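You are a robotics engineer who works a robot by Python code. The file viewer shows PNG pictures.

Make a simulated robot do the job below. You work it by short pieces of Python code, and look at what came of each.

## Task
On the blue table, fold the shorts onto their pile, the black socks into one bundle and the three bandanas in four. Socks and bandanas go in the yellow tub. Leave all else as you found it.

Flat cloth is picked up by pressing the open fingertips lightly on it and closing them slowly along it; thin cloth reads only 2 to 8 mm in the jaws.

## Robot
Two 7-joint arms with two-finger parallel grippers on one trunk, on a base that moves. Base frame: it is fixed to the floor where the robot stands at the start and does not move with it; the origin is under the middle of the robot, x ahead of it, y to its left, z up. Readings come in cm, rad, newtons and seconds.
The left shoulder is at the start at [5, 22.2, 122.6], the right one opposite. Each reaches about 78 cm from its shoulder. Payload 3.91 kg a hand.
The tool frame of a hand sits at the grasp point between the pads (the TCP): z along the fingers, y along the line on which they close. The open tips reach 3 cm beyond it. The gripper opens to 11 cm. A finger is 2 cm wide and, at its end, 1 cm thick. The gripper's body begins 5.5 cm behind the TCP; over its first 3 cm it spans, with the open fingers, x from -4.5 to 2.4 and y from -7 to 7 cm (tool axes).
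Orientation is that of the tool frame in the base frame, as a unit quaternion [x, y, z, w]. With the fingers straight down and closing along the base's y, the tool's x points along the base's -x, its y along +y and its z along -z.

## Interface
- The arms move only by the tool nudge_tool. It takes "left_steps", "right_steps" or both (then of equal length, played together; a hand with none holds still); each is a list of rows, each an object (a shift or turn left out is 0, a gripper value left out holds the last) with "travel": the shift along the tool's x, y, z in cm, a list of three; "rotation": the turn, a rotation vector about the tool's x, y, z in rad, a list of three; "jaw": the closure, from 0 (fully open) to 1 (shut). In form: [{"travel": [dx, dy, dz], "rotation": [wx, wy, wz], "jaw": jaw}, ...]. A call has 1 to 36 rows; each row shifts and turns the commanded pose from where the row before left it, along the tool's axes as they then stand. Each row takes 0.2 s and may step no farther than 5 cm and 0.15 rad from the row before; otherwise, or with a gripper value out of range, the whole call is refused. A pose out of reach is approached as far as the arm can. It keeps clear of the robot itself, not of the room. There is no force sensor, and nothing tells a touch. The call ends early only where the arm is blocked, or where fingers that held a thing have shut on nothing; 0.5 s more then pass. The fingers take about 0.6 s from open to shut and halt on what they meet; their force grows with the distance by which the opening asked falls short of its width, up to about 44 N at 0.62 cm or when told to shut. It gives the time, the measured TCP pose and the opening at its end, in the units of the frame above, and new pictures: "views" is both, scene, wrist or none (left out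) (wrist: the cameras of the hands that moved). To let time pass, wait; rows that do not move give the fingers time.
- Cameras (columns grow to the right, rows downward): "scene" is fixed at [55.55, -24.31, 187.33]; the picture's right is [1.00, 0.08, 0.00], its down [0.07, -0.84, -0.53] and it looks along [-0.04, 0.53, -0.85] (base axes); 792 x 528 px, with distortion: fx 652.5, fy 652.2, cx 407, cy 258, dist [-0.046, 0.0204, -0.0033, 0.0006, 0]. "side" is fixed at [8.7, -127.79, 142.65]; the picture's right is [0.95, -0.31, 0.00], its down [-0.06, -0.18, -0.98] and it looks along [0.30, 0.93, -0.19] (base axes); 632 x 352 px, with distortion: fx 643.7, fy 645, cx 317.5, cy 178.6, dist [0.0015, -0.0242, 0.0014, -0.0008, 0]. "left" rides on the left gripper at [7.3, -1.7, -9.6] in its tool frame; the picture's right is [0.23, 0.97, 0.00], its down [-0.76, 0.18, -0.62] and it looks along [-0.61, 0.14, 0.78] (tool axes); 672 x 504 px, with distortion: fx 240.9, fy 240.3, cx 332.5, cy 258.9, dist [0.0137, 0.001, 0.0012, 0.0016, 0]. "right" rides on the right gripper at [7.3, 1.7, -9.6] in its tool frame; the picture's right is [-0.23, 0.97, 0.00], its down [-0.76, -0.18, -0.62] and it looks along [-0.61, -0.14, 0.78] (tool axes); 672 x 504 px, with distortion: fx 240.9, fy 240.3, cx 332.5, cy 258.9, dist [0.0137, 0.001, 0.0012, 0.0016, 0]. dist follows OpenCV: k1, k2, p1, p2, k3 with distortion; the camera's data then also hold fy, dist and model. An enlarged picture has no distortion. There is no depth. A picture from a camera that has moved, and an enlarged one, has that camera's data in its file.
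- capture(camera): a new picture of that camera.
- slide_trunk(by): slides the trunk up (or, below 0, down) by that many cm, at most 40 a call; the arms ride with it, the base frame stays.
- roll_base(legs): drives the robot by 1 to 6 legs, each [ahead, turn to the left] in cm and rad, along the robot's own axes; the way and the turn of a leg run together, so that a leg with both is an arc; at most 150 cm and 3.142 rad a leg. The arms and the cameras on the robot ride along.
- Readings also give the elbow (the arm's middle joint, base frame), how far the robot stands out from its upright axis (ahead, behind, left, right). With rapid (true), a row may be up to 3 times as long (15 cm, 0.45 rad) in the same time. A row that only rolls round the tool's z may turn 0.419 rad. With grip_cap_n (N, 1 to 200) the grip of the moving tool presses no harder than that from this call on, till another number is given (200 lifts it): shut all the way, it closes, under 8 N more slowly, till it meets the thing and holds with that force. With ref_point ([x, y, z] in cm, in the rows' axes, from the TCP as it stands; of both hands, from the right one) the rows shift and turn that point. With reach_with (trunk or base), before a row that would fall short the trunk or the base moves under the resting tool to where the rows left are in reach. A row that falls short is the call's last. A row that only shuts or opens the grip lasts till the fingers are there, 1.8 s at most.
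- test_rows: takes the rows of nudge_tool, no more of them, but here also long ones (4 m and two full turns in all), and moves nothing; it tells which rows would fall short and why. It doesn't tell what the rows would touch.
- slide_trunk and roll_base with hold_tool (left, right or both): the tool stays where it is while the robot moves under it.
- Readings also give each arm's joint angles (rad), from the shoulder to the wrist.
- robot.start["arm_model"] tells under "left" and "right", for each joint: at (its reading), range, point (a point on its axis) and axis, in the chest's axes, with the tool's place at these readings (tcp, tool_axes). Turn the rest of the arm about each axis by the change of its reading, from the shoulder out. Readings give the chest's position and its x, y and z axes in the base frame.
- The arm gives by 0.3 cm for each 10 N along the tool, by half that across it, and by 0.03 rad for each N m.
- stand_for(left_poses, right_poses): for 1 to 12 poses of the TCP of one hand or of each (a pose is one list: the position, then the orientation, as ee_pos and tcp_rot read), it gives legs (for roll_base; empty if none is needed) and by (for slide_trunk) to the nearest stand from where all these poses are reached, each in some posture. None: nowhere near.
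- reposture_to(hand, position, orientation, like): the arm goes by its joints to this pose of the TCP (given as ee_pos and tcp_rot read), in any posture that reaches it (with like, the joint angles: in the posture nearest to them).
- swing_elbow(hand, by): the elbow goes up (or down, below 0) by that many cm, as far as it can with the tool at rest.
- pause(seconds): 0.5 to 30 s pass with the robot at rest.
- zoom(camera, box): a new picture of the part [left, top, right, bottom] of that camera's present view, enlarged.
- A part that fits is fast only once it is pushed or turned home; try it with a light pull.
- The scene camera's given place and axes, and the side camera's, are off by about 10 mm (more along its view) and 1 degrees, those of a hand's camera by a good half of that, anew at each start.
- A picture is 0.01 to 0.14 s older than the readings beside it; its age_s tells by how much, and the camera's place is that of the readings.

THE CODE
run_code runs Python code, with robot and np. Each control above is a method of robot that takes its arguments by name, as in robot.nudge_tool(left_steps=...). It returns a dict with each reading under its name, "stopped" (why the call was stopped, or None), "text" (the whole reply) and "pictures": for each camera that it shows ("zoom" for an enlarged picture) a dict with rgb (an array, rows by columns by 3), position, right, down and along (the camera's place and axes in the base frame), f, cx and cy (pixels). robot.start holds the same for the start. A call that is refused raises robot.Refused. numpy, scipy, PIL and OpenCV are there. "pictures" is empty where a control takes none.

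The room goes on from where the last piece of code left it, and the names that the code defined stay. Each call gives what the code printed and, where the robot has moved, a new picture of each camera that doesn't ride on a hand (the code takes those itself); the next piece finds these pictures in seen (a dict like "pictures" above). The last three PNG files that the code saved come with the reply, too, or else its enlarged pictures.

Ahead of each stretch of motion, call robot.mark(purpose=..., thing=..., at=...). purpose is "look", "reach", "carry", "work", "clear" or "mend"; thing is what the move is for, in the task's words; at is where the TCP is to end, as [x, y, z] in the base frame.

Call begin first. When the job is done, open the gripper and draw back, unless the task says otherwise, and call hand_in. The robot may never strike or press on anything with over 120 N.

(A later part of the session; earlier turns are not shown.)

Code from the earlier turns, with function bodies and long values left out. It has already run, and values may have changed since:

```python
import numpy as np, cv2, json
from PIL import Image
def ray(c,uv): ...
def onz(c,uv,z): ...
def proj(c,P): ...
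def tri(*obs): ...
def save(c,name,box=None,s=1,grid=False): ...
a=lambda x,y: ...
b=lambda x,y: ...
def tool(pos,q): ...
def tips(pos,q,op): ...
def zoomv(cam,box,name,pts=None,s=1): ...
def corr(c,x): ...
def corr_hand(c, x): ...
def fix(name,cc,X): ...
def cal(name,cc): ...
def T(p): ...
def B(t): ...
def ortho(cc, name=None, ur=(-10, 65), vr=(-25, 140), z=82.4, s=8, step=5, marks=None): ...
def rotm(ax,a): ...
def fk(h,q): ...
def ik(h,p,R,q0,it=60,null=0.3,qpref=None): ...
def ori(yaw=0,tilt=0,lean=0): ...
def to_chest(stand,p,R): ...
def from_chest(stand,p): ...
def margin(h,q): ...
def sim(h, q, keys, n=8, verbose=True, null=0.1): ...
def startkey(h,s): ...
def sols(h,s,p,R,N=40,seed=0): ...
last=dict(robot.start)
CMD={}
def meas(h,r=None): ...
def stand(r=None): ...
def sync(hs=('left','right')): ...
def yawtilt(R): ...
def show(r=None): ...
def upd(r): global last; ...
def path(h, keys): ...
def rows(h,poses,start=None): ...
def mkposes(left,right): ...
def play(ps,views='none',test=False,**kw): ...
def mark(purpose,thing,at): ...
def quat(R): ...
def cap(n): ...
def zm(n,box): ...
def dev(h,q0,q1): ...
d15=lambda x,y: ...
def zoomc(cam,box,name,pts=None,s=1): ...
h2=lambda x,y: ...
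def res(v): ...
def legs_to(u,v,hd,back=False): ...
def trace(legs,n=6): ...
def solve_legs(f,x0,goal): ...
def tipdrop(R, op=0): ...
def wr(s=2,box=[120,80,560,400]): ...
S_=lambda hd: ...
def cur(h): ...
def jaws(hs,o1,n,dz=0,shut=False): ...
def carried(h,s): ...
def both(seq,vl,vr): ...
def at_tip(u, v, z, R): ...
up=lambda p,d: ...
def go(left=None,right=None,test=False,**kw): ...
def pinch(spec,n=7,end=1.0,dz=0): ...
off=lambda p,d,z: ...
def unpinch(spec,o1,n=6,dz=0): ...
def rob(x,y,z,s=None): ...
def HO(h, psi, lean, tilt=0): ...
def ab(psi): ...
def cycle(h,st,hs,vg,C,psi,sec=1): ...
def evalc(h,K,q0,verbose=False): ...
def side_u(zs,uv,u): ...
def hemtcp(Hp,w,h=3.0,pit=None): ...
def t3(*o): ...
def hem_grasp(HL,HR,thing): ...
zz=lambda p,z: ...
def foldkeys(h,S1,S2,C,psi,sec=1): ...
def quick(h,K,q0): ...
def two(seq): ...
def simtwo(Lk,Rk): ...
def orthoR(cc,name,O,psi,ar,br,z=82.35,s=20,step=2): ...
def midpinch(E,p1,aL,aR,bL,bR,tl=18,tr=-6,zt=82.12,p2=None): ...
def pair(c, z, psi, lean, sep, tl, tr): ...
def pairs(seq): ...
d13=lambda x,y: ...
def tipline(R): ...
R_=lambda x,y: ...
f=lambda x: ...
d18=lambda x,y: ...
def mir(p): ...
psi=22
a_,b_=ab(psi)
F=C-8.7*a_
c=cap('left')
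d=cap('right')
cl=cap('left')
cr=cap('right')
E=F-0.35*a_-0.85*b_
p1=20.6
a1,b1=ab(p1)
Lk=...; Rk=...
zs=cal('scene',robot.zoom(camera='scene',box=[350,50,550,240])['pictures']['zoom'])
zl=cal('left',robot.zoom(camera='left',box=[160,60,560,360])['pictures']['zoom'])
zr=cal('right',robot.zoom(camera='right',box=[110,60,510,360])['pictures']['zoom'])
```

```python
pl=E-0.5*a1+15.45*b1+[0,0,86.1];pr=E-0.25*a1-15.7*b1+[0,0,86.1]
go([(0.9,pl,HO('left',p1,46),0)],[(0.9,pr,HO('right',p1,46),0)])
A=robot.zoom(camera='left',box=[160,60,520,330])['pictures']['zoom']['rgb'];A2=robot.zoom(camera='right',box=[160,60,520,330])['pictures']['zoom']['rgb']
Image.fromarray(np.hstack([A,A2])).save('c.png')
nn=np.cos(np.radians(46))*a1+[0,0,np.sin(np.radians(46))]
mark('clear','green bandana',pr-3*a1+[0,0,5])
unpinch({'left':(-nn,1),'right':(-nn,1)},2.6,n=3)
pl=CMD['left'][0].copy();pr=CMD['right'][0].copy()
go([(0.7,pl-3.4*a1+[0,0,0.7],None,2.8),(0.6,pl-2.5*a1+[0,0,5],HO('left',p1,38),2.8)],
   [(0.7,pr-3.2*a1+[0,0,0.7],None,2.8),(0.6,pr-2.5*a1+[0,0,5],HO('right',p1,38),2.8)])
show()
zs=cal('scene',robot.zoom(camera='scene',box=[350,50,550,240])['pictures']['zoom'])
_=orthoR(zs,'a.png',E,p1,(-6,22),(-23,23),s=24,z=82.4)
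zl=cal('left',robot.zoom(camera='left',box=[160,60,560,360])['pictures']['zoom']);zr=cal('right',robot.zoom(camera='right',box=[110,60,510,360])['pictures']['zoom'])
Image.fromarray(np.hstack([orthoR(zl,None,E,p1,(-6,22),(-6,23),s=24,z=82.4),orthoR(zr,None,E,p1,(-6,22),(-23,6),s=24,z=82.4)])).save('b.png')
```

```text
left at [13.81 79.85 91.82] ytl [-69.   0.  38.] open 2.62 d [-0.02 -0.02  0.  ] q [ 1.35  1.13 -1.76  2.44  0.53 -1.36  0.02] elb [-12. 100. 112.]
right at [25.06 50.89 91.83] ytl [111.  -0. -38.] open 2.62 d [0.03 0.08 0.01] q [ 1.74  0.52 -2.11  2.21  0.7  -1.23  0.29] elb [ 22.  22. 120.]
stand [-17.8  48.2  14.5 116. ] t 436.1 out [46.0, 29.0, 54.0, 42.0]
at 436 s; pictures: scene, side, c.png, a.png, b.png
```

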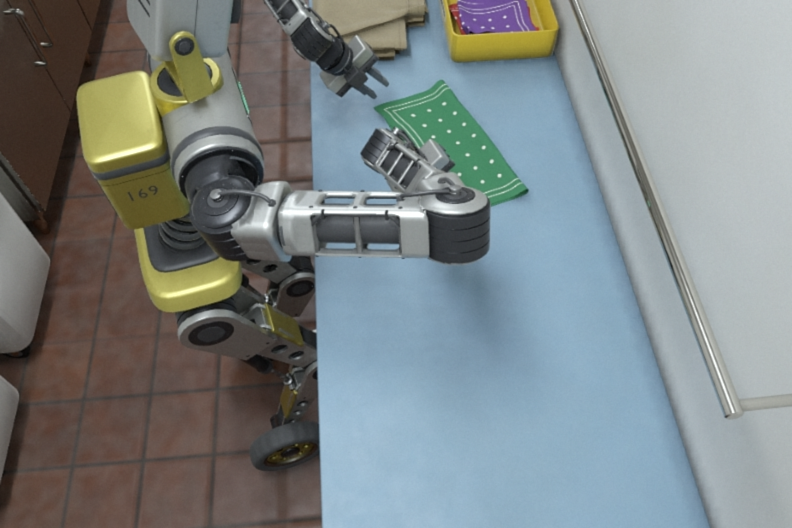

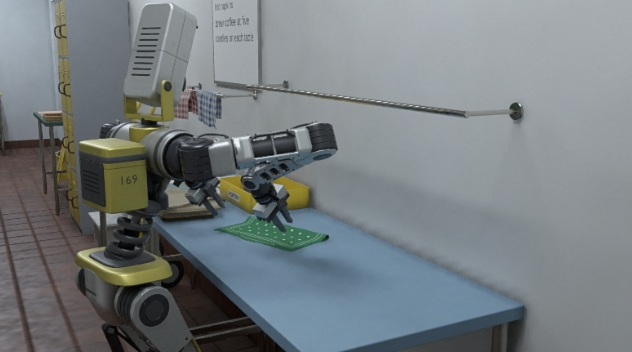

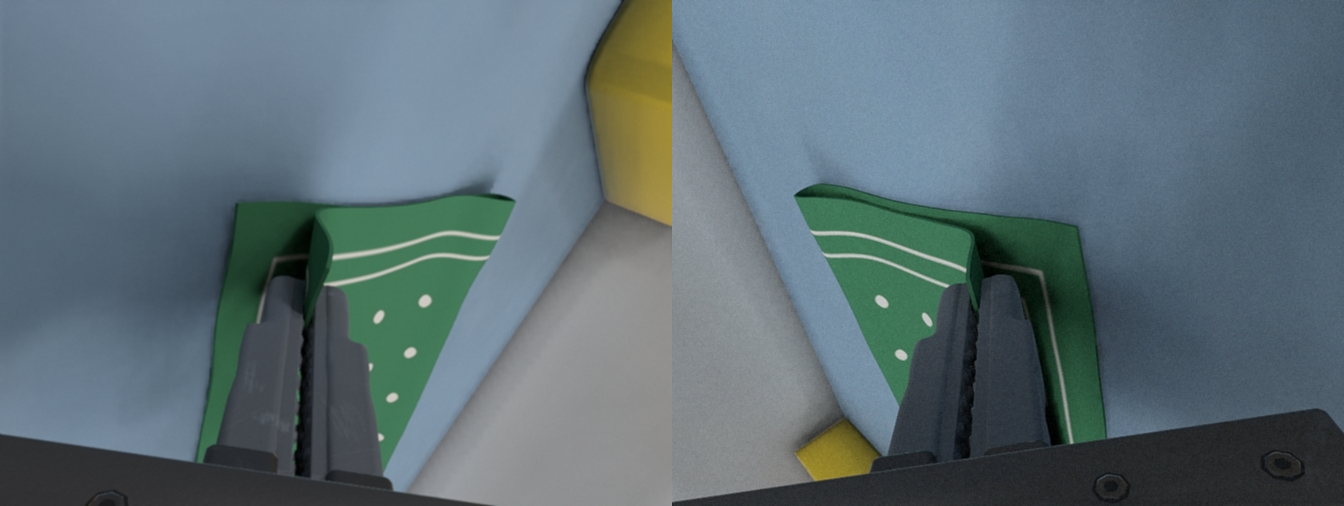

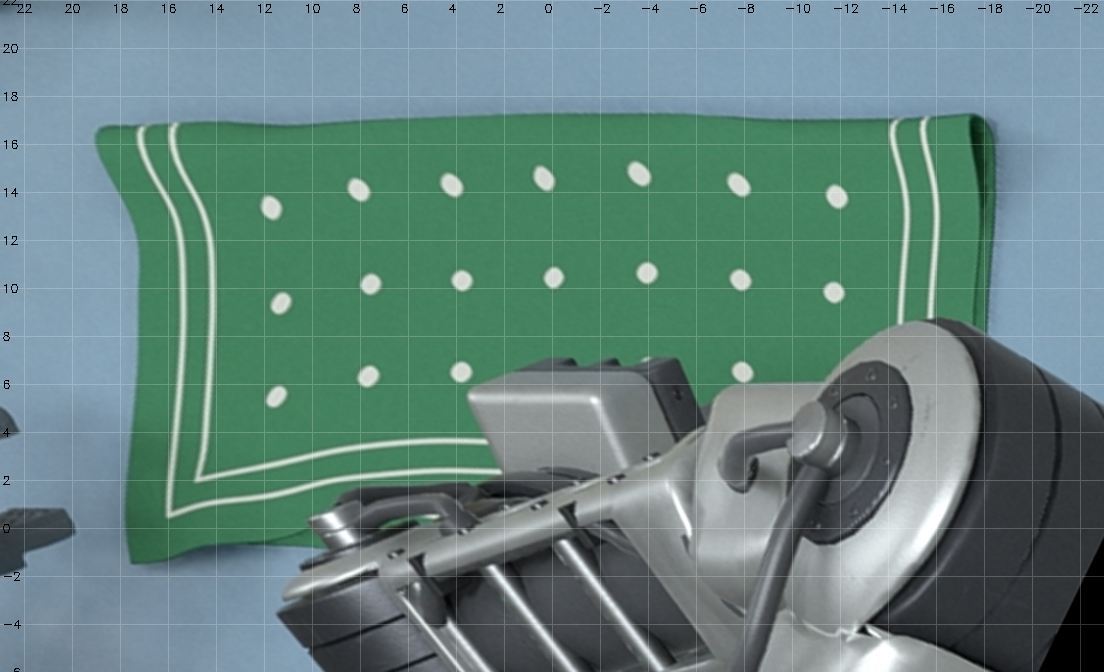

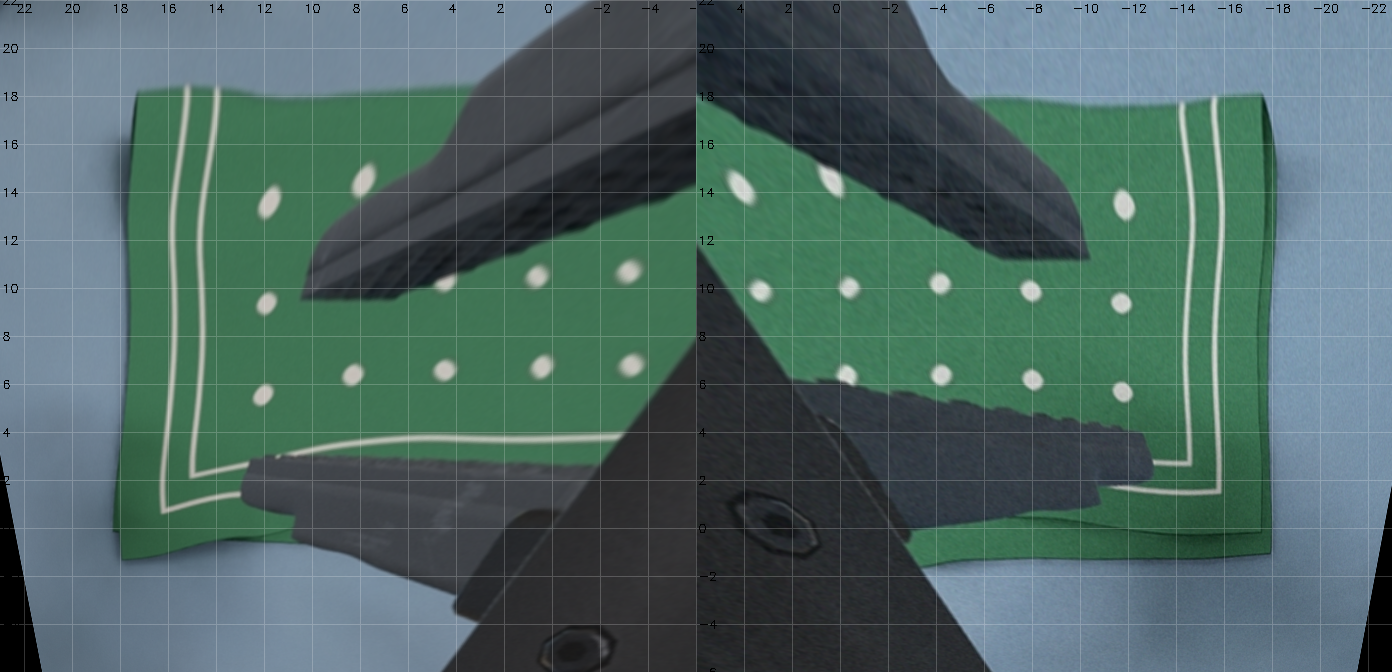

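```python
RL=HO('left',p1,30);RR=HO('right',p1,30)
QL=E+16.1*a1+15.8*b1+[0,0,82.18]-tipline(RL);QR=E+16.4*a1-16.0*b1+[0,0,82.15]-tipline(RR)
mark('work','green bandana',QR)
go([(1.3,QL+[0,0,4]-.8*a1,RL,0),(0.8,QL,RL,0)],[(1.3,QR+[0,0,4]-.5*a1,RR,0),(0.8,QR,RR,0)]);show()
A=robot.zoom(camera='left',box=[220,110,460,290])['pictures']['zoom']['rgb'];A2=robot.zoom(camera='right',box=[220,110,460,290])['pictures']['zoom']['rgb']
Image.fromarray(np.hstack([A,A2])).save('c.png')
zs=cal('scene',robot.zoom(camera='scene',box=[350,50,550,240])['pictures']['zoom'])
_=orthoR(zs,'a.png',E,p1,(-6,22),(-23,23),s=24,z=82.3)
zd=cal('side',robot.zoom(camera='side',box=[205,205,335,260])['pictures']['zoom'])
_=orthoR(zd,'b.png',E,p1,(-6,22),(-23,23),s=24,z=82.3)
```

```text
left at [30.26 86.33 85.45] ytl [-69.   0.  30.] open 0.0 d [ 0.01 -0.08  0.28] q [ 1.35  0.8  -1.72  1.58  0.91 -0.99 -0.42] elb [ -3.  96. 111.]
right at [41.65 56.8  85.32] ytl [111.   0. -30.] open 0.0 d [-0.06  0.05  0.18] q [ 1.56  0.27 -2.06  1.27  1.17 -0.82 -0.38] elb [ 22.  30. 115.]
stand [-17.8  48.2  14.5 115.9] t 438.4 out [62.0, 29.0, 49.0, 36.0]
at 438 s; pictures: scene, side, c.png, a.png, b.png
```

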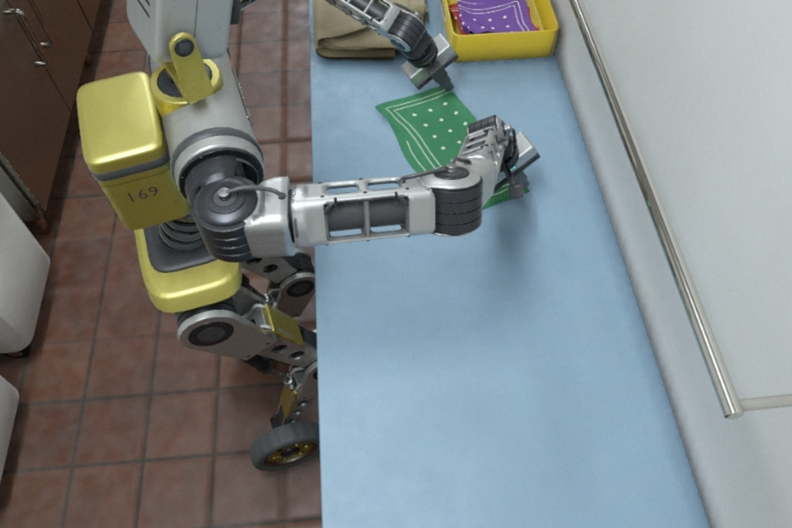

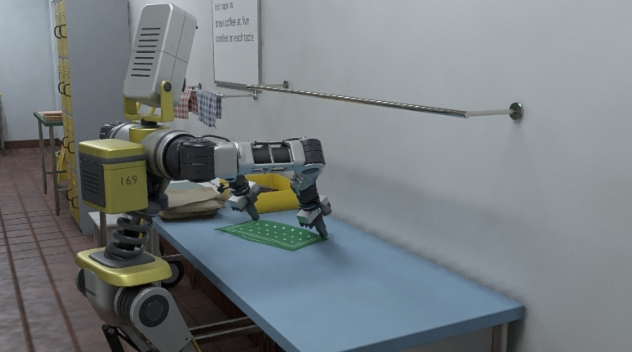

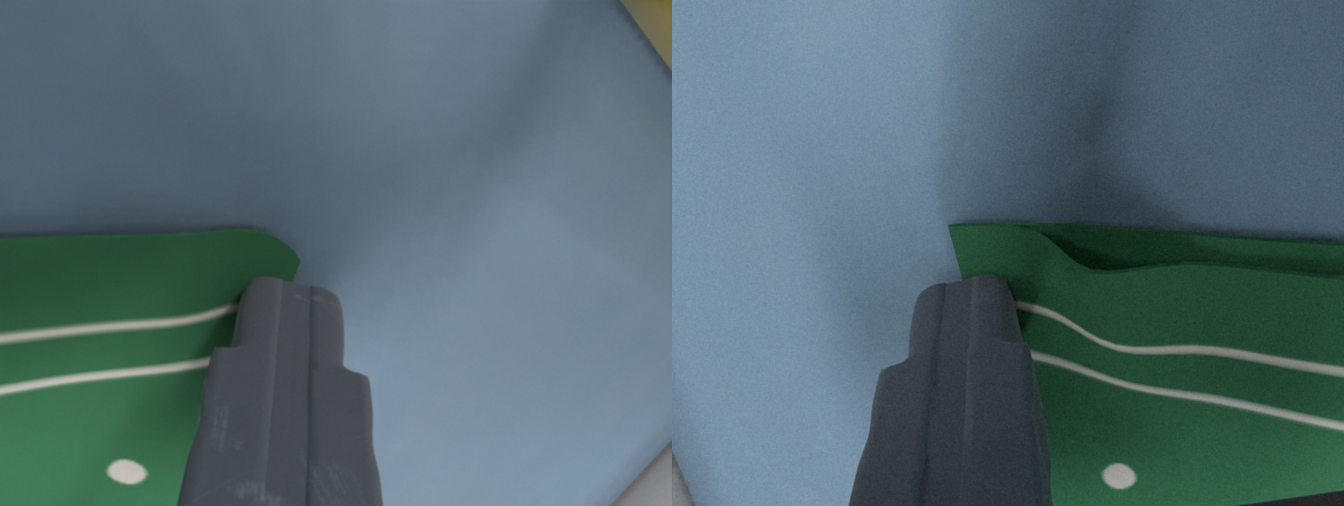

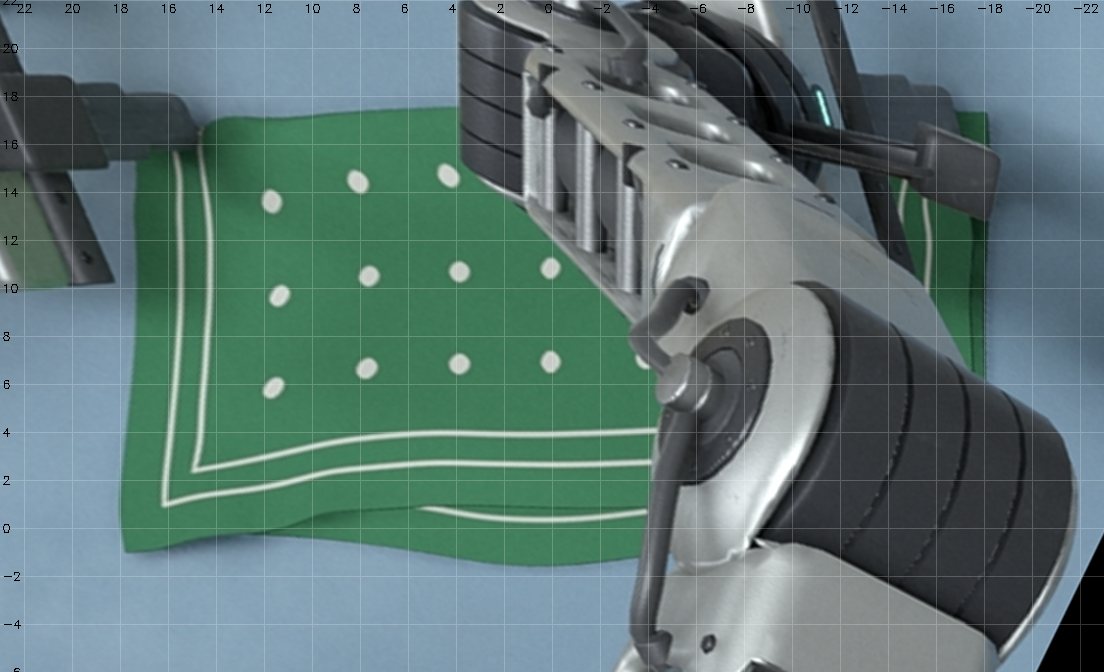

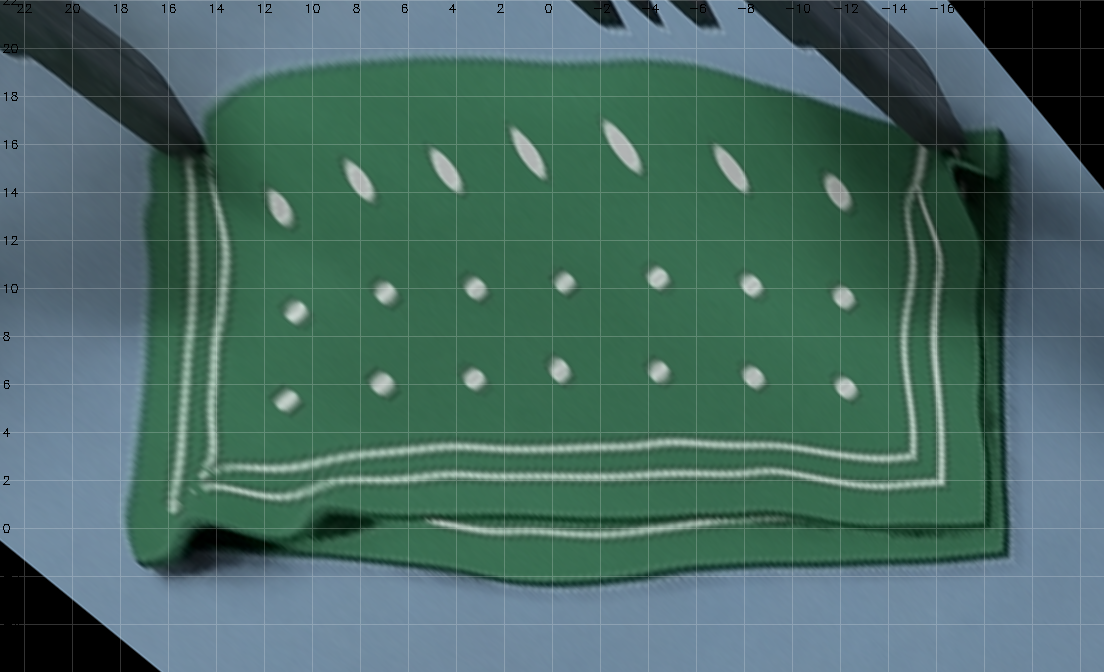

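```python
RR=HO('right',p1-90,0,17);q=E-0.05*a1+0.0*b1;PR=at_tip(q[0],q[1],81.95,RR)
RL=HO('left',p1-90,0,-8);q=E+14.8*a1+0.0*b1;PL=at_tip(q[0],q[1],82.1,RL)
pl=CMD['left'][0].copy();pr=CMD['right'][0].copy()
Lk=[(0.5,pl+[0,0,3.2]-.8*b1,CMD['left'][1],0),(2.2,PL+[0,0,3.2],RL,4.4),(0.8,PL,RL,4.4)]
Rk=[(0.5,pr+[0,0,3.2]-.8*a1+.5*b1,CMD['right'][1],0),(2.2,PR+[0,0,3.2],RR,4.4),(0.8,PR,RR,4.4)]
simtwo(Lk,Rk)
mark('reach','green bandana',PR)
go(Lk,Rk);show()
zl2=cal('left',robot.zoom(camera='left',box=[200,110,460,300])['pictures']['zoom'])
zr2=cal('right',robot.zoom(camera='right',box=[200,110,460,300])['pictures']['zoom'])
Image.fromarray(np.vstack([orthoR(zl2,None,E,p1,(11,20),(-8,8),s=50,step=1,z=82.4),orthoR(zr2,None,E,p1,(-3,6),(-8,8),s=50,step=1,z=82.25)])).save('a.png')
```

```text
l [30.5 85.7 88.4] q [ 1.38  0.82 -1.66  1.63  0.94 -1.07 -0.46] err 0.00 marg 0.85 elb [ -3.  96. 112.] wr [ 22.  82. 105.] ext 43.2
l [35.6 71.6 88.4] q [ 1.48  0.27 -1.73  1.07  1.46 -1.29 -2.19] err 0.00 marg 0.67 elb [  8.  84. 113.] wr [ 33.  71. 107.] ext 52.4
l [35.6 71.6 85.2] q [ 1.41  0.25 -1.72  1.02  1.42 -1.25 -2.21] err 0.00 marg 0.65 elb [  8.  83. 111.] wr [ 33.  71. 104.] ext 53.0
r [40.8 56.9 88.3] q [ 1.57  0.3  -1.95  1.35  1.14 -0.93 -0.39] err 0.00 marg 0.52 elb [ 22.  28. 115.] wr [ 32.  54. 105.] ext 48.3
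r [21.3 66.2 88.2] q [ 1.36  0.04 -1.66  1.57  1.07 -1.44  1.47] err 0.00 marg 0.44 elb [ 21.  36. 110.] wr [ 16.  64. 106.] ext 44.3
r [21.3 66.2 85. ] q [ 1.31  0.03 -1.71  1.53  1.02 -1.38  1.47] err 0.00 marg 0.44 elb [ 20.  36. 108.] wr [ 16.  64. 103.] ext 45.1
left at [35.6  71.5  85.41] ytl [-159.   -8.    0.] open 4.48 d [-0.01 -0.06  0.24] q [ 1.43  0.23 -1.77  1.02  1.45 -1.22 -2.2 ] elb [  8.  83. 112.]
right at [21.29 66.2  85.29] ytl [21. 17.  0.] open 4.45 d [0.   0.04 0.25] q [ 1.42  0.03 -1.83  1.54  1.12 -1.28  1.54] elb [ 21.  37. 111.]
stand [-17.8  48.2  14.5 116.1] t 444.6 out [66.0, 29.0, 34.0, 29.0]
at 445 s; pictures: scene, side, a.png
```

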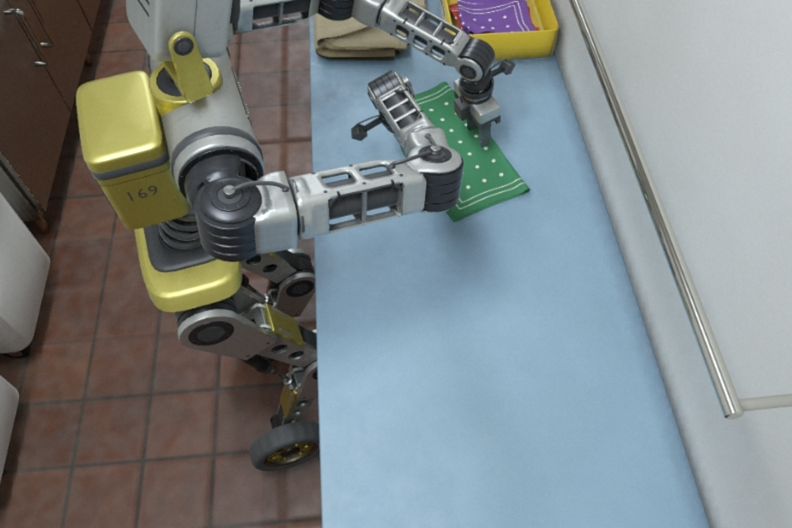

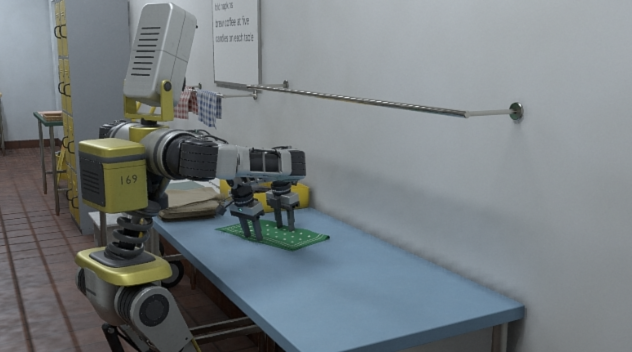

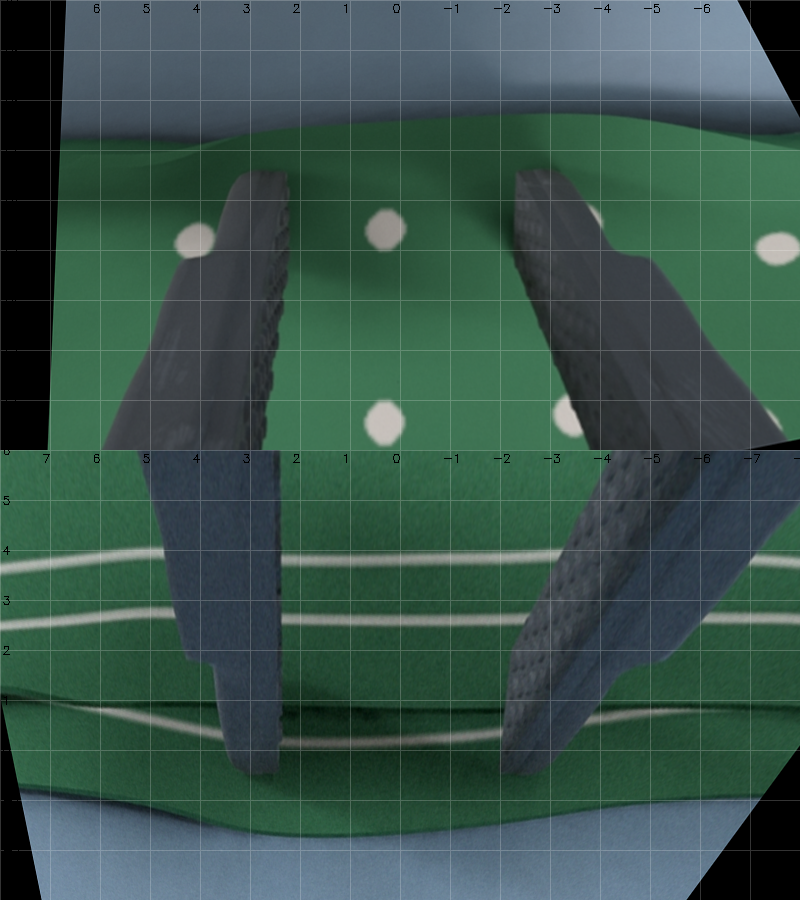

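```python
oo=list(np.linspace(4.0,1.0,7))+[0,0]
play({'left':[(PL,RL,o) for o in oo],'right':[(PR,RR,o) for o in oo]});show()
A=robot.zoom(camera='left',box=[230,120,430,270])['pictures']['zoom']['rgb'];A2=robot.zoom(camera='right',box=[230,120,430,270])['pictures']['zoom']['rgb']
Image.fromarray(np.hstack([A,A2])).save('c.png')
rb=zoomc('side',[205,195,335,265],'b.png',s=1.6)
```

```text
left at [35.6  71.45 85.43] ytl [-159.   -8.   -0.] open 0.27 d [-0.02 -0.11  0.26] q [ 1.43  0.23 -1.76  1.02  1.46 -1.23 -2.2 ] elb [  8.  83. 112.]
right at [21.29 66.28 85.29] ytl [21. 17.  0.] open 0.34 d [0.   0.11 0.25] q [ 1.42  0.03 -1.83  1.54  1.11 -1.28  1.54] elb [ 21.  37. 111.]
stand [-17.8  48.2  14.5 116.1] t 452.8 out [66.0, 29.0, 34.0, 29.0]
at 453 s; pictures: scene, side, c.png, b.png
```

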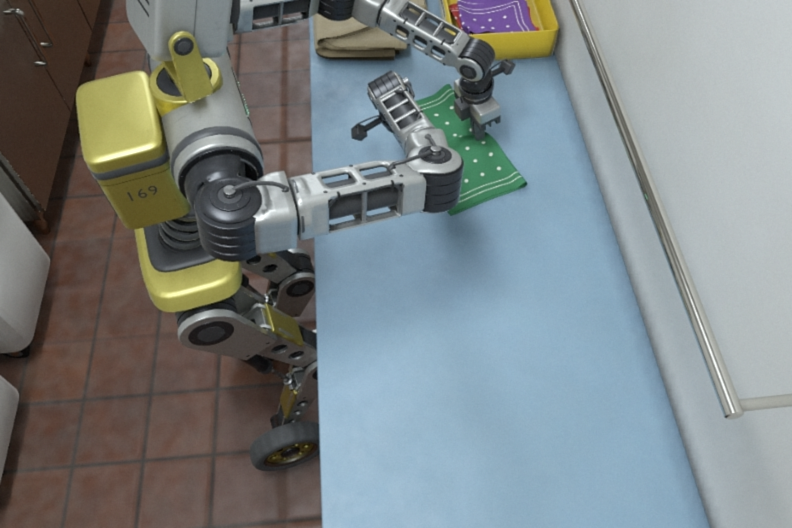

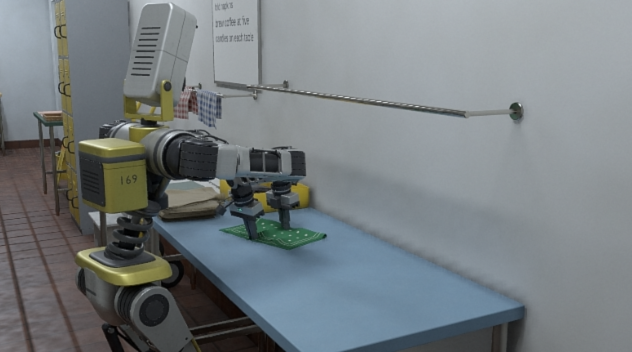

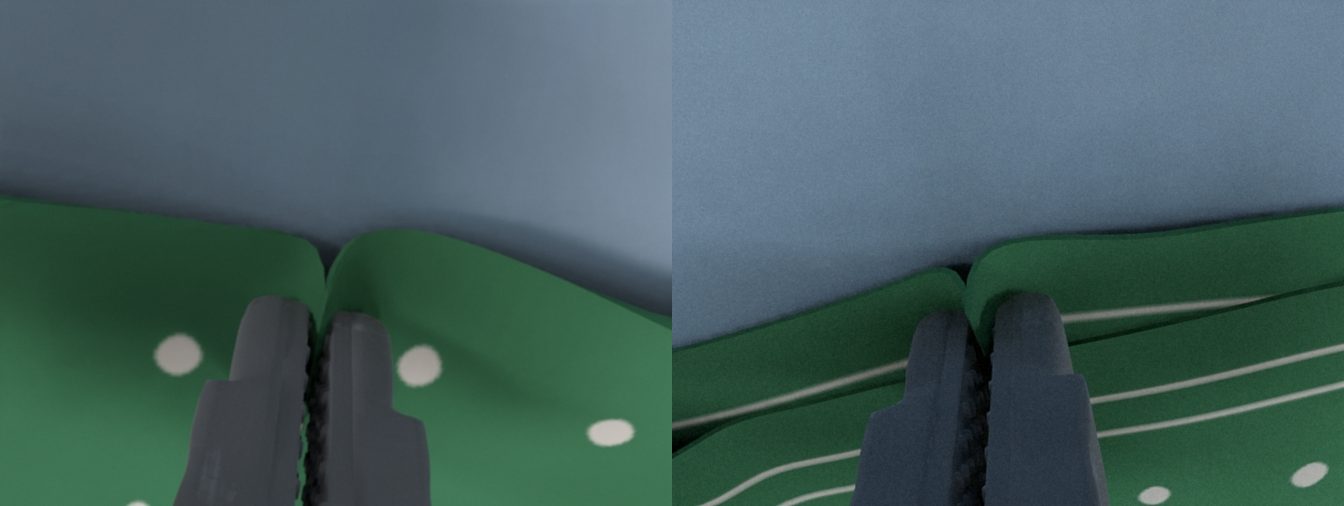

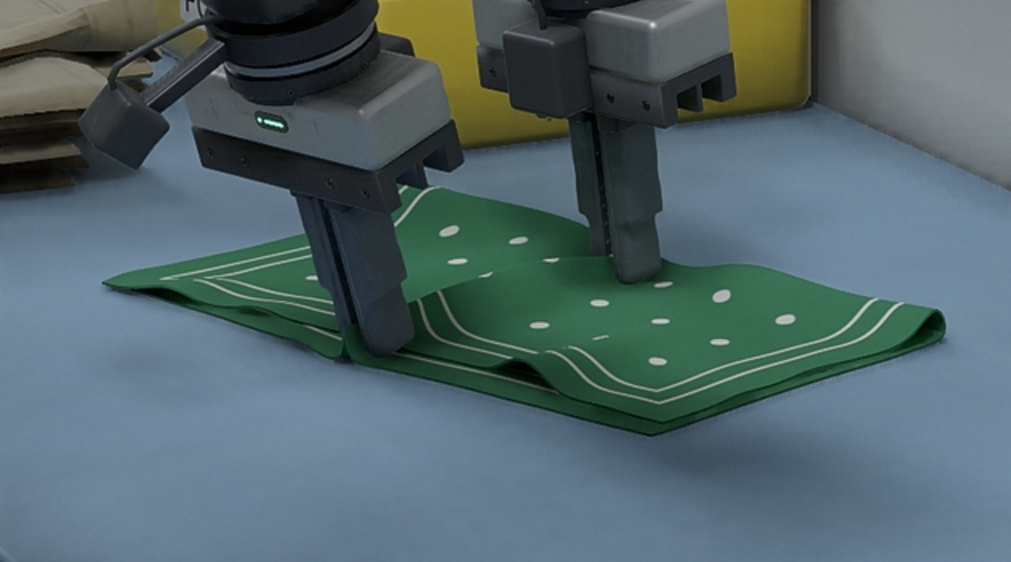

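```python
c0=(CMD['left'][0]+CMD['right'][0])/2;S=15.1;print(np.linalg.norm(CMD['left'][0]-CMD['right'][0]))
cc=rob(44,2,0)
lift=[(0.9,c0[:2],90,-69.4,0,15.3,-8,17,0),(1.2,c0[:2]+[-1.5,-1.5],100,-62,0,15.2,-4,17,0),(1.7,cc[:2]+[0,1.5],110.5,-10,22,S,5,15,0),(0.7,cc[:2],112,12,34,S,8,14,0)]
Lk,Rk=pairs(lift)
mark('carry','green bandana',[38,100.5,88.8])
go(Lk,Rk);show()
ra=zoomc('side',[215,125,325,245],'a.png',s=2)
A=robot.zoom(camera='left',box=[130,30,490,300])['pictures']['zoom']['rgb'];A2=robot.zoom(camera='right',box=[180,30,540,300])['pictures']['zoom']['rgb']
Image.fromarray(np.hstack([A,A2])).save('c.png')
goal=np.array([-17.9,93.,12.]);h0=stand()[2]
f=lambda x:[[-16.5,np.radians(52-h0)],[6,np.radians(38)],[x[0],0],[x[1],x[2]]]
legs=solve_legs(f,[30,19,-1.3],goal);print(legs);print(trace(legs,n=3).round(1))
```

```text
15.305019242698227
left at [ 22.76  68.38 112.06] ytl [-78.   8.  34.] open 0.27 d [ 0.04 -0.11  0.06] q [ 1.96  0.71 -1.57  2.09  1.41 -1.37 -0.23] elb [ -2.  94. 125.]
right at [ 25.94  53.74 111.97] ytl [102.  14. -34.] open 0.27 d [ 0.08  0.01 -0.03] q [ 1.88  0.64 -1.49  2.1   1.35 -1.39 -0.09] elb [ 20.  19. 124.]
stand [-17.8  48.2  14.5 115.9] t 458.2 out [47.0, 29.0, 46.0, 44.0]
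[[-16.5, 0.6553571808302675], [6.0, 0.6632251157578453], [33.84049341679752, 0.0], [19.874967093437874, -1.361356816555581]]
[[-23.   46.2  27. ]
 [-27.6  43.2  39.5]
 [-31.4  39.3  52. ]
 [-30.3  41.   64.7]
 [-29.7  42.9  77.3]
 [-29.5  44.9  90. ]
 [-29.5  56.2  90. ]
 [-29.5  67.4  90. ]
 [-29.5  78.7  90. ]
 [-28.   85.1  64. ]
 [-23.9  90.2  38. ]
 [-17.9  93.   12. ]]
at 459 s; pictures: scene, side, a.png, c.png
```

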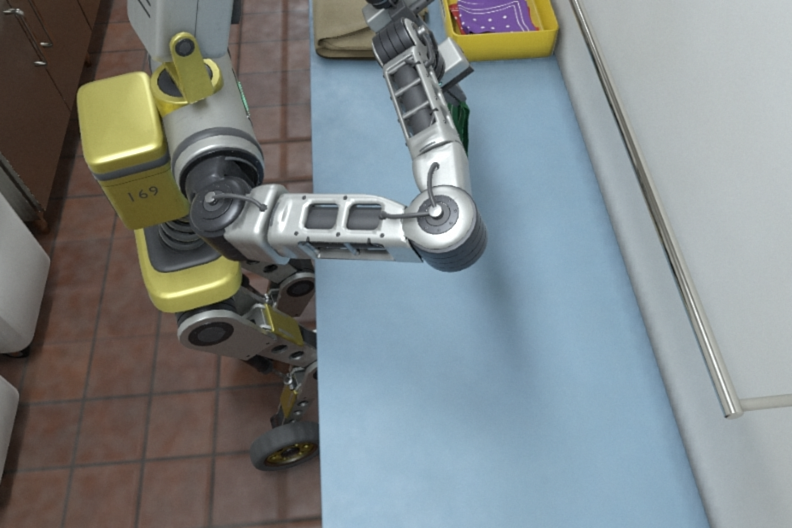

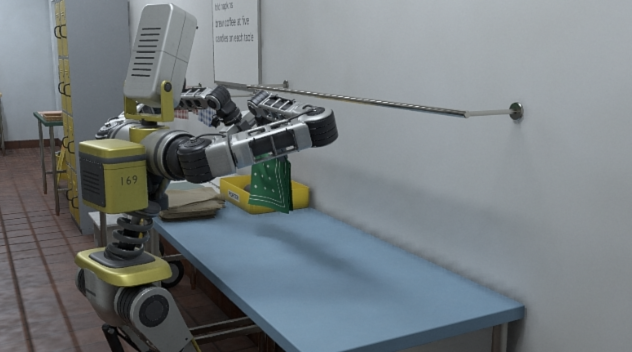

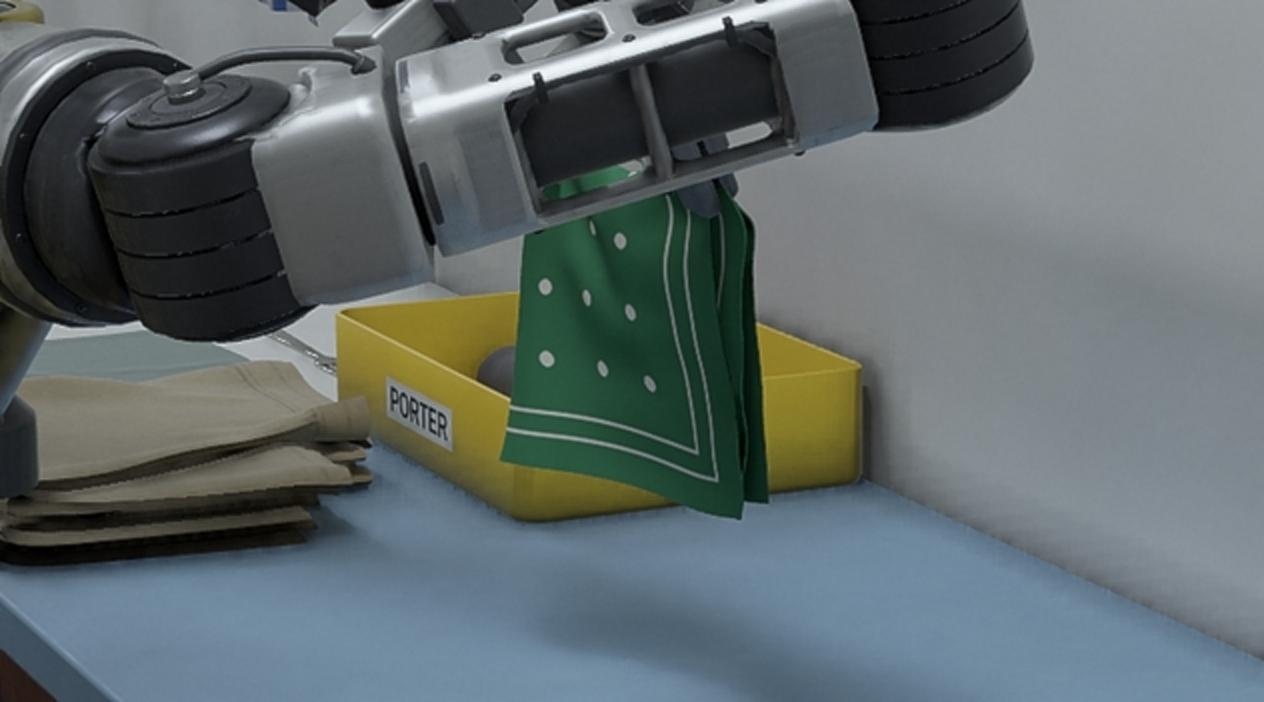

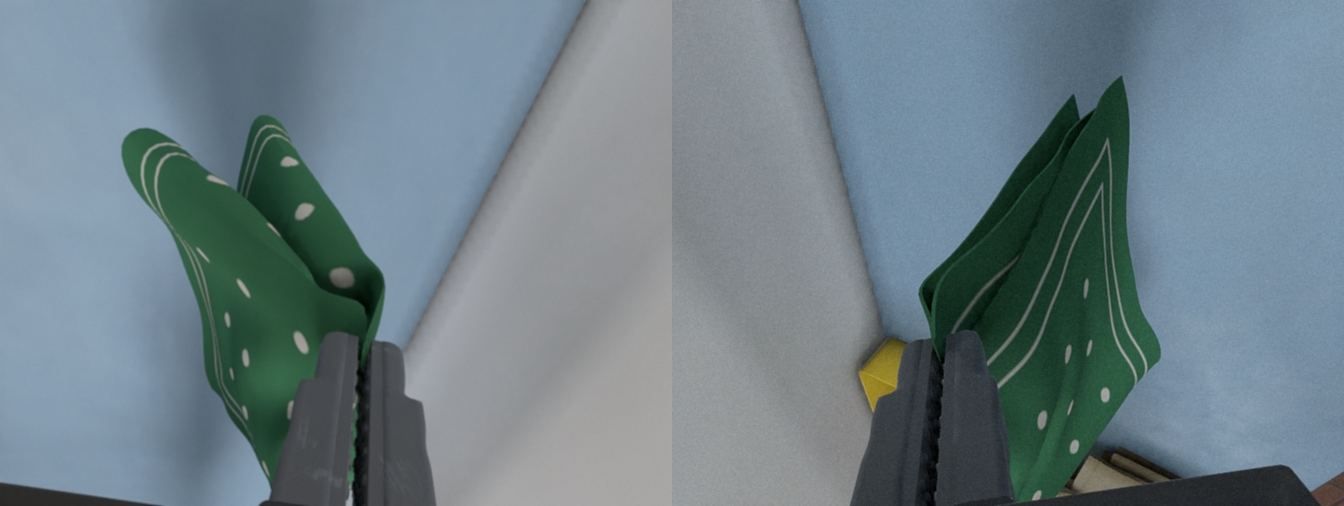

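```python
upd(robot.roll_base(legs=legs[:2]));sync();print(last['stopped'],np.round(stand(),1))
f=lambda x:[[x[0],0],[x[1],x[2]]]
l2=solve_legs(f,[33,19,-1.3],goal);print(l2)
upd(robot.roll_base(legs=l2));sync();show()
A=robot.zoom(camera='left',box=[130,30,490,300])['pictures']['zoom']['rgb'];A2=robot.zoom(camera='right',box=[180,30,540,300])['pictures']['zoom']['rgb']
Image.fromarray(np.hstack([A,A2])).save('c.png')
ra=zoomc('side',[190,110,320,230],'a.png',s=1.8)
```

```text
None [-29.5  45.1  90.1 115.9]
[[33.5153443629973, 0.0], [20.043388279955707, -1.363774519967463]]
left at [ 23.52 110.89 112.03] ytl [-81.   8.  34.] open 0.23 d [0. 0. 0.] q [ 1.97  0.71 -1.59  2.1   1.4  -1.35 -0.22] elb [  0. 138. 125.]
right at [ 25.96  96.06 111.99] ytl [ 99.  14. -34.] open 0.27 d [0. 0. 0.] q [ 1.88  0.64 -1.49  2.1   1.35 -1.4  -0.09] elb [ 18.  61. 124.]
stand [-17.7  92.9  11.6 115.9] t 469.2 out [47.0, 29.0, 46.0, 44.0]
at 470 s; pictures: scene, side, c.png, a.png
```

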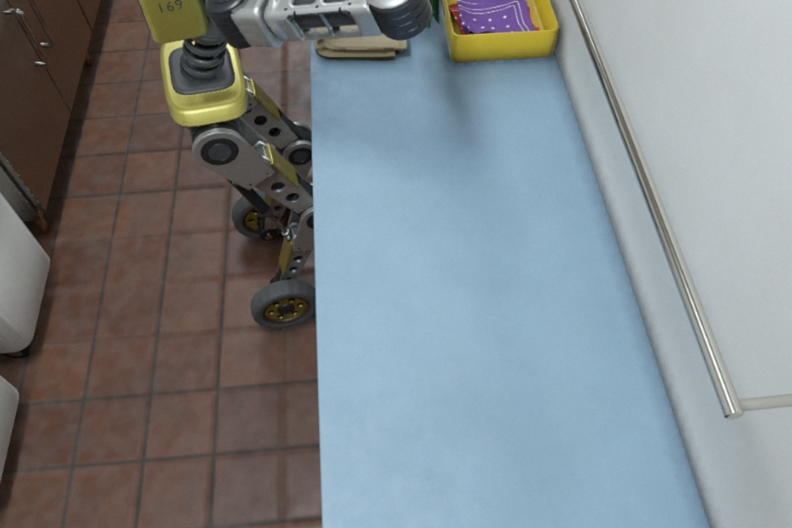

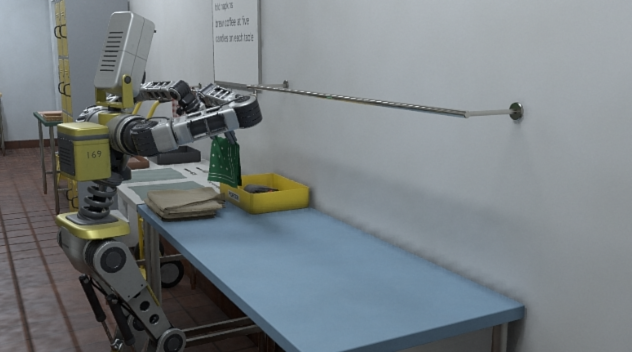

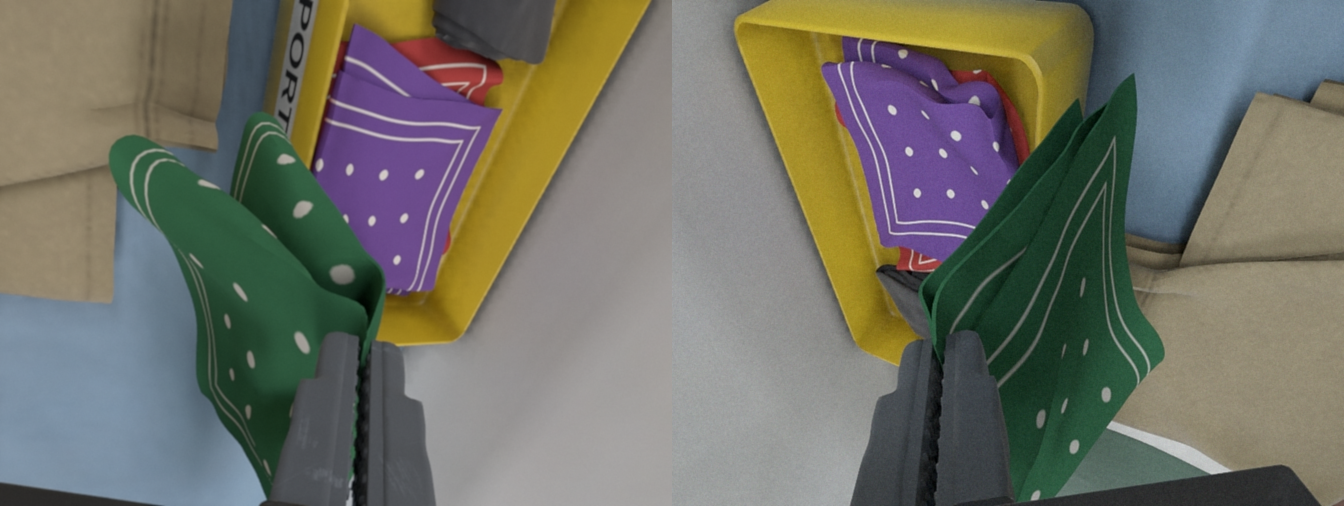

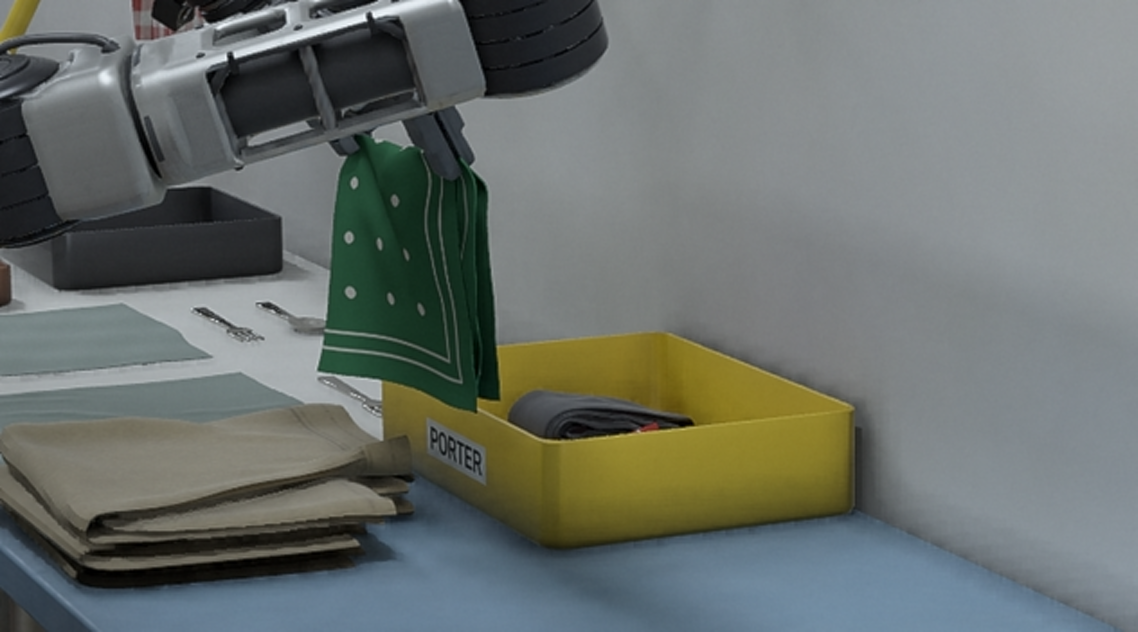

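```python
put=[(1.1,(36,106),111.6,2,48,S,8,14,0),(0.9,(48,107.8),108,0.5,56,S,9,13,0),(0.8,(52,108.4),103.8,1,56,S,10,12,0),(0.6,(50.3,108.4),101.4,1,54,S,10,12,0),(0.7,(45.7,108.2),99.6,0,45,S,11,11,0),(0.8,(41.3,108),94.7,0,31,S,11,11,0),(0.6,(38.8,108),91.4,0,24,S,11,11,0),(0.6,(37.6,108),89.2,0,22,S,11,11,0)]
Lk,Rk=pairs(put);dz=[0,.3,.6,.7,.7,.8,.9,.9]
Lk=[(k[0],k[1]-[0,0,d],k[2],k[3]) for k,d in zip(Lk,dz)];Rk=[(k[0],k[1]+[0,0,d],k[2],k[3]) for k,d in zip(Rk,dz)]
simtwo(Lk,Rk)
go(Lk,Rk);show()
zl=cal('left',robot.zoom(camera='left',box=[150,40,570,355])['pictures']['zoom']);zr=cal('right',robot.zoom(camera='right',box=[100,40,520,355])['pictures']['zoom'])
Image.fromarray(np.hstack([zl['rgb'],zr['rgb']])).save('c.png')
r_=zoomc('scene',[440,0,570,80],'b.png',s=1.3)
```

```text
l [ 35.7 113.5 111.6] q [ 1.82  0.68 -1.62  1.79  1.15 -1.05 -0.53] err 0.00 marg 0.43 elb [  2. 137. 122.] wr [ 22. 116. 124.] ext 39.8
l [ 47.9 115.3 107.7] q [ 1.64  0.47 -1.61  1.26  1.1  -0.71 -0.81] err 0.00 marg 0.78 elb [  7. 132. 118.] wr [ 32. 118. 118.] ext 49.8
l [ 51.9 115.9 103.2] q [ 1.53  0.33 -1.58  0.96  1.19 -0.59 -1.02] err 0.00 marg 0.74 elb [  9. 129. 115.] wr [ 36. 119. 114.] ext 53.7
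l [ 50.2 115.9 100.7] q [ 1.49  0.38 -1.57  1.06  1.11 -0.61 -0.95] err 0.00 marg 0.74 elb [  9. 130. 114.] wr [ 35. 119. 112.] ext 52.5
l [ 45.7 115.8  98.9] q [ 1.48  0.48 -1.55  1.23  1.2  -0.77 -0.96] err 0.00 marg 0.80 elb [  7. 133. 113.] wr [ 33. 119. 112.] ext 50.1
l [ 41.3 115.6  93.9] q [ 1.43  0.5  -1.55  1.27  1.32 -0.94 -0.99] err 0.00 marg 0.88 elb [  7. 133. 112.] wr [ 32. 119. 110.] ext 49.5
l [ 38.8 115.6  90.5] q [ 1.38  0.5  -1.54  1.28  1.36 -1.01 -1.  ] err 0.00 marg 0.90 elb [  6. 133. 111.] wr [ 31. 119. 108.] ext 49.3
l [ 37.6 115.6  88.3] q [ 1.34  0.51 -1.54  1.3   1.34 -1.01 -1.  ] err 0.00 marg 0.90 elb [  6. 133. 110.] wr [ 31. 119. 106.] ext 49.1
r [ 36.3  98.5 111.6] q [ 1.83  0.51 -1.61  1.85  0.99 -1.29 -0.07] err 0.00 marg 0.44 elb [ 20.  65. 123.] wr [ 23.  93. 124.] ext 38.5
r [ 48.1 100.3 108.3] q [ 1.7   0.36 -1.67  1.39  0.79 -1.04 -0.2 ] err 0.00 marg 0.71 elb [ 21.  69. 119.] wr [ 33.  96. 119.] ext 47.6
r [ 52.1 100.9 104.4] q [ 1.6   0.26 -1.66  1.14  0.75 -0.91 -0.28] err 0.00 marg 0.67 elb [ 21.  72. 117.] wr [ 37.  97. 115.] ext 51.4
r [ 50.4 100.9 102.1] q [ 1.55  0.29 -1.64  1.22  0.72 -0.96 -0.25] err 0.00 marg 0.67 elb [ 21.  71. 115.] wr [ 35.  97. 113.] ext 50.3
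r [ 45.7 100.6 100.3] q [ 1.53  0.33 -1.6   1.37  0.82 -1.12 -0.22] err 0.00 marg 0.70 elb [ 21.  70. 115.] wr [ 33.  97. 113.] ext 47.9
r [ 41.3 100.4  95.5] q [ 1.46  0.34 -1.56  1.41  1.   -1.2  -0.25] err 0.00 marg 0.73 elb [ 21.  70. 113.] wr [ 32.  97. 111.] ext 47.3
r [ 38.8 100.4  92.3] q [ 1.41  0.34 -1.55  1.41  1.07 -1.21 -0.26] err 0.00 marg 0.74 elb [ 21.  70. 111.] wr [ 31.  97. 109.] ext 47.1
r [ 37.6 100.4  90.1] q [ 1.36  0.34 -1.55  1.42  1.06 -1.21 -0.24] err 0.00 marg 0.74 elb [ 21.  70. 110.] wr [ 31.  97. 107.] ext 46.9
left at [ 37.58 115.56  88.31] ytl [-90.  11.  22.] open 0.23 d [-0.02  0.01  0.01] q [ 1.46  0.49 -1.75  1.28  1.48 -0.9  -0.98] elb [  6. 133. 113.]
right at [ 37.55 100.4   90.1 ] ytl [ 90.  11. -22.] open 0.27 d [-0.05 -0.05 -0.  ] q [ 1.45  0.35 -1.69  1.43  1.14 -1.12 -0.2 ] elb [ 21.  70. 112.]
stand [-17.7  92.9  11.6 116. ] t 476.3 out [63.0, 29.0, 41.0, 37.0]
at 476 s; pictures: scene, side, c.png, b.png
```

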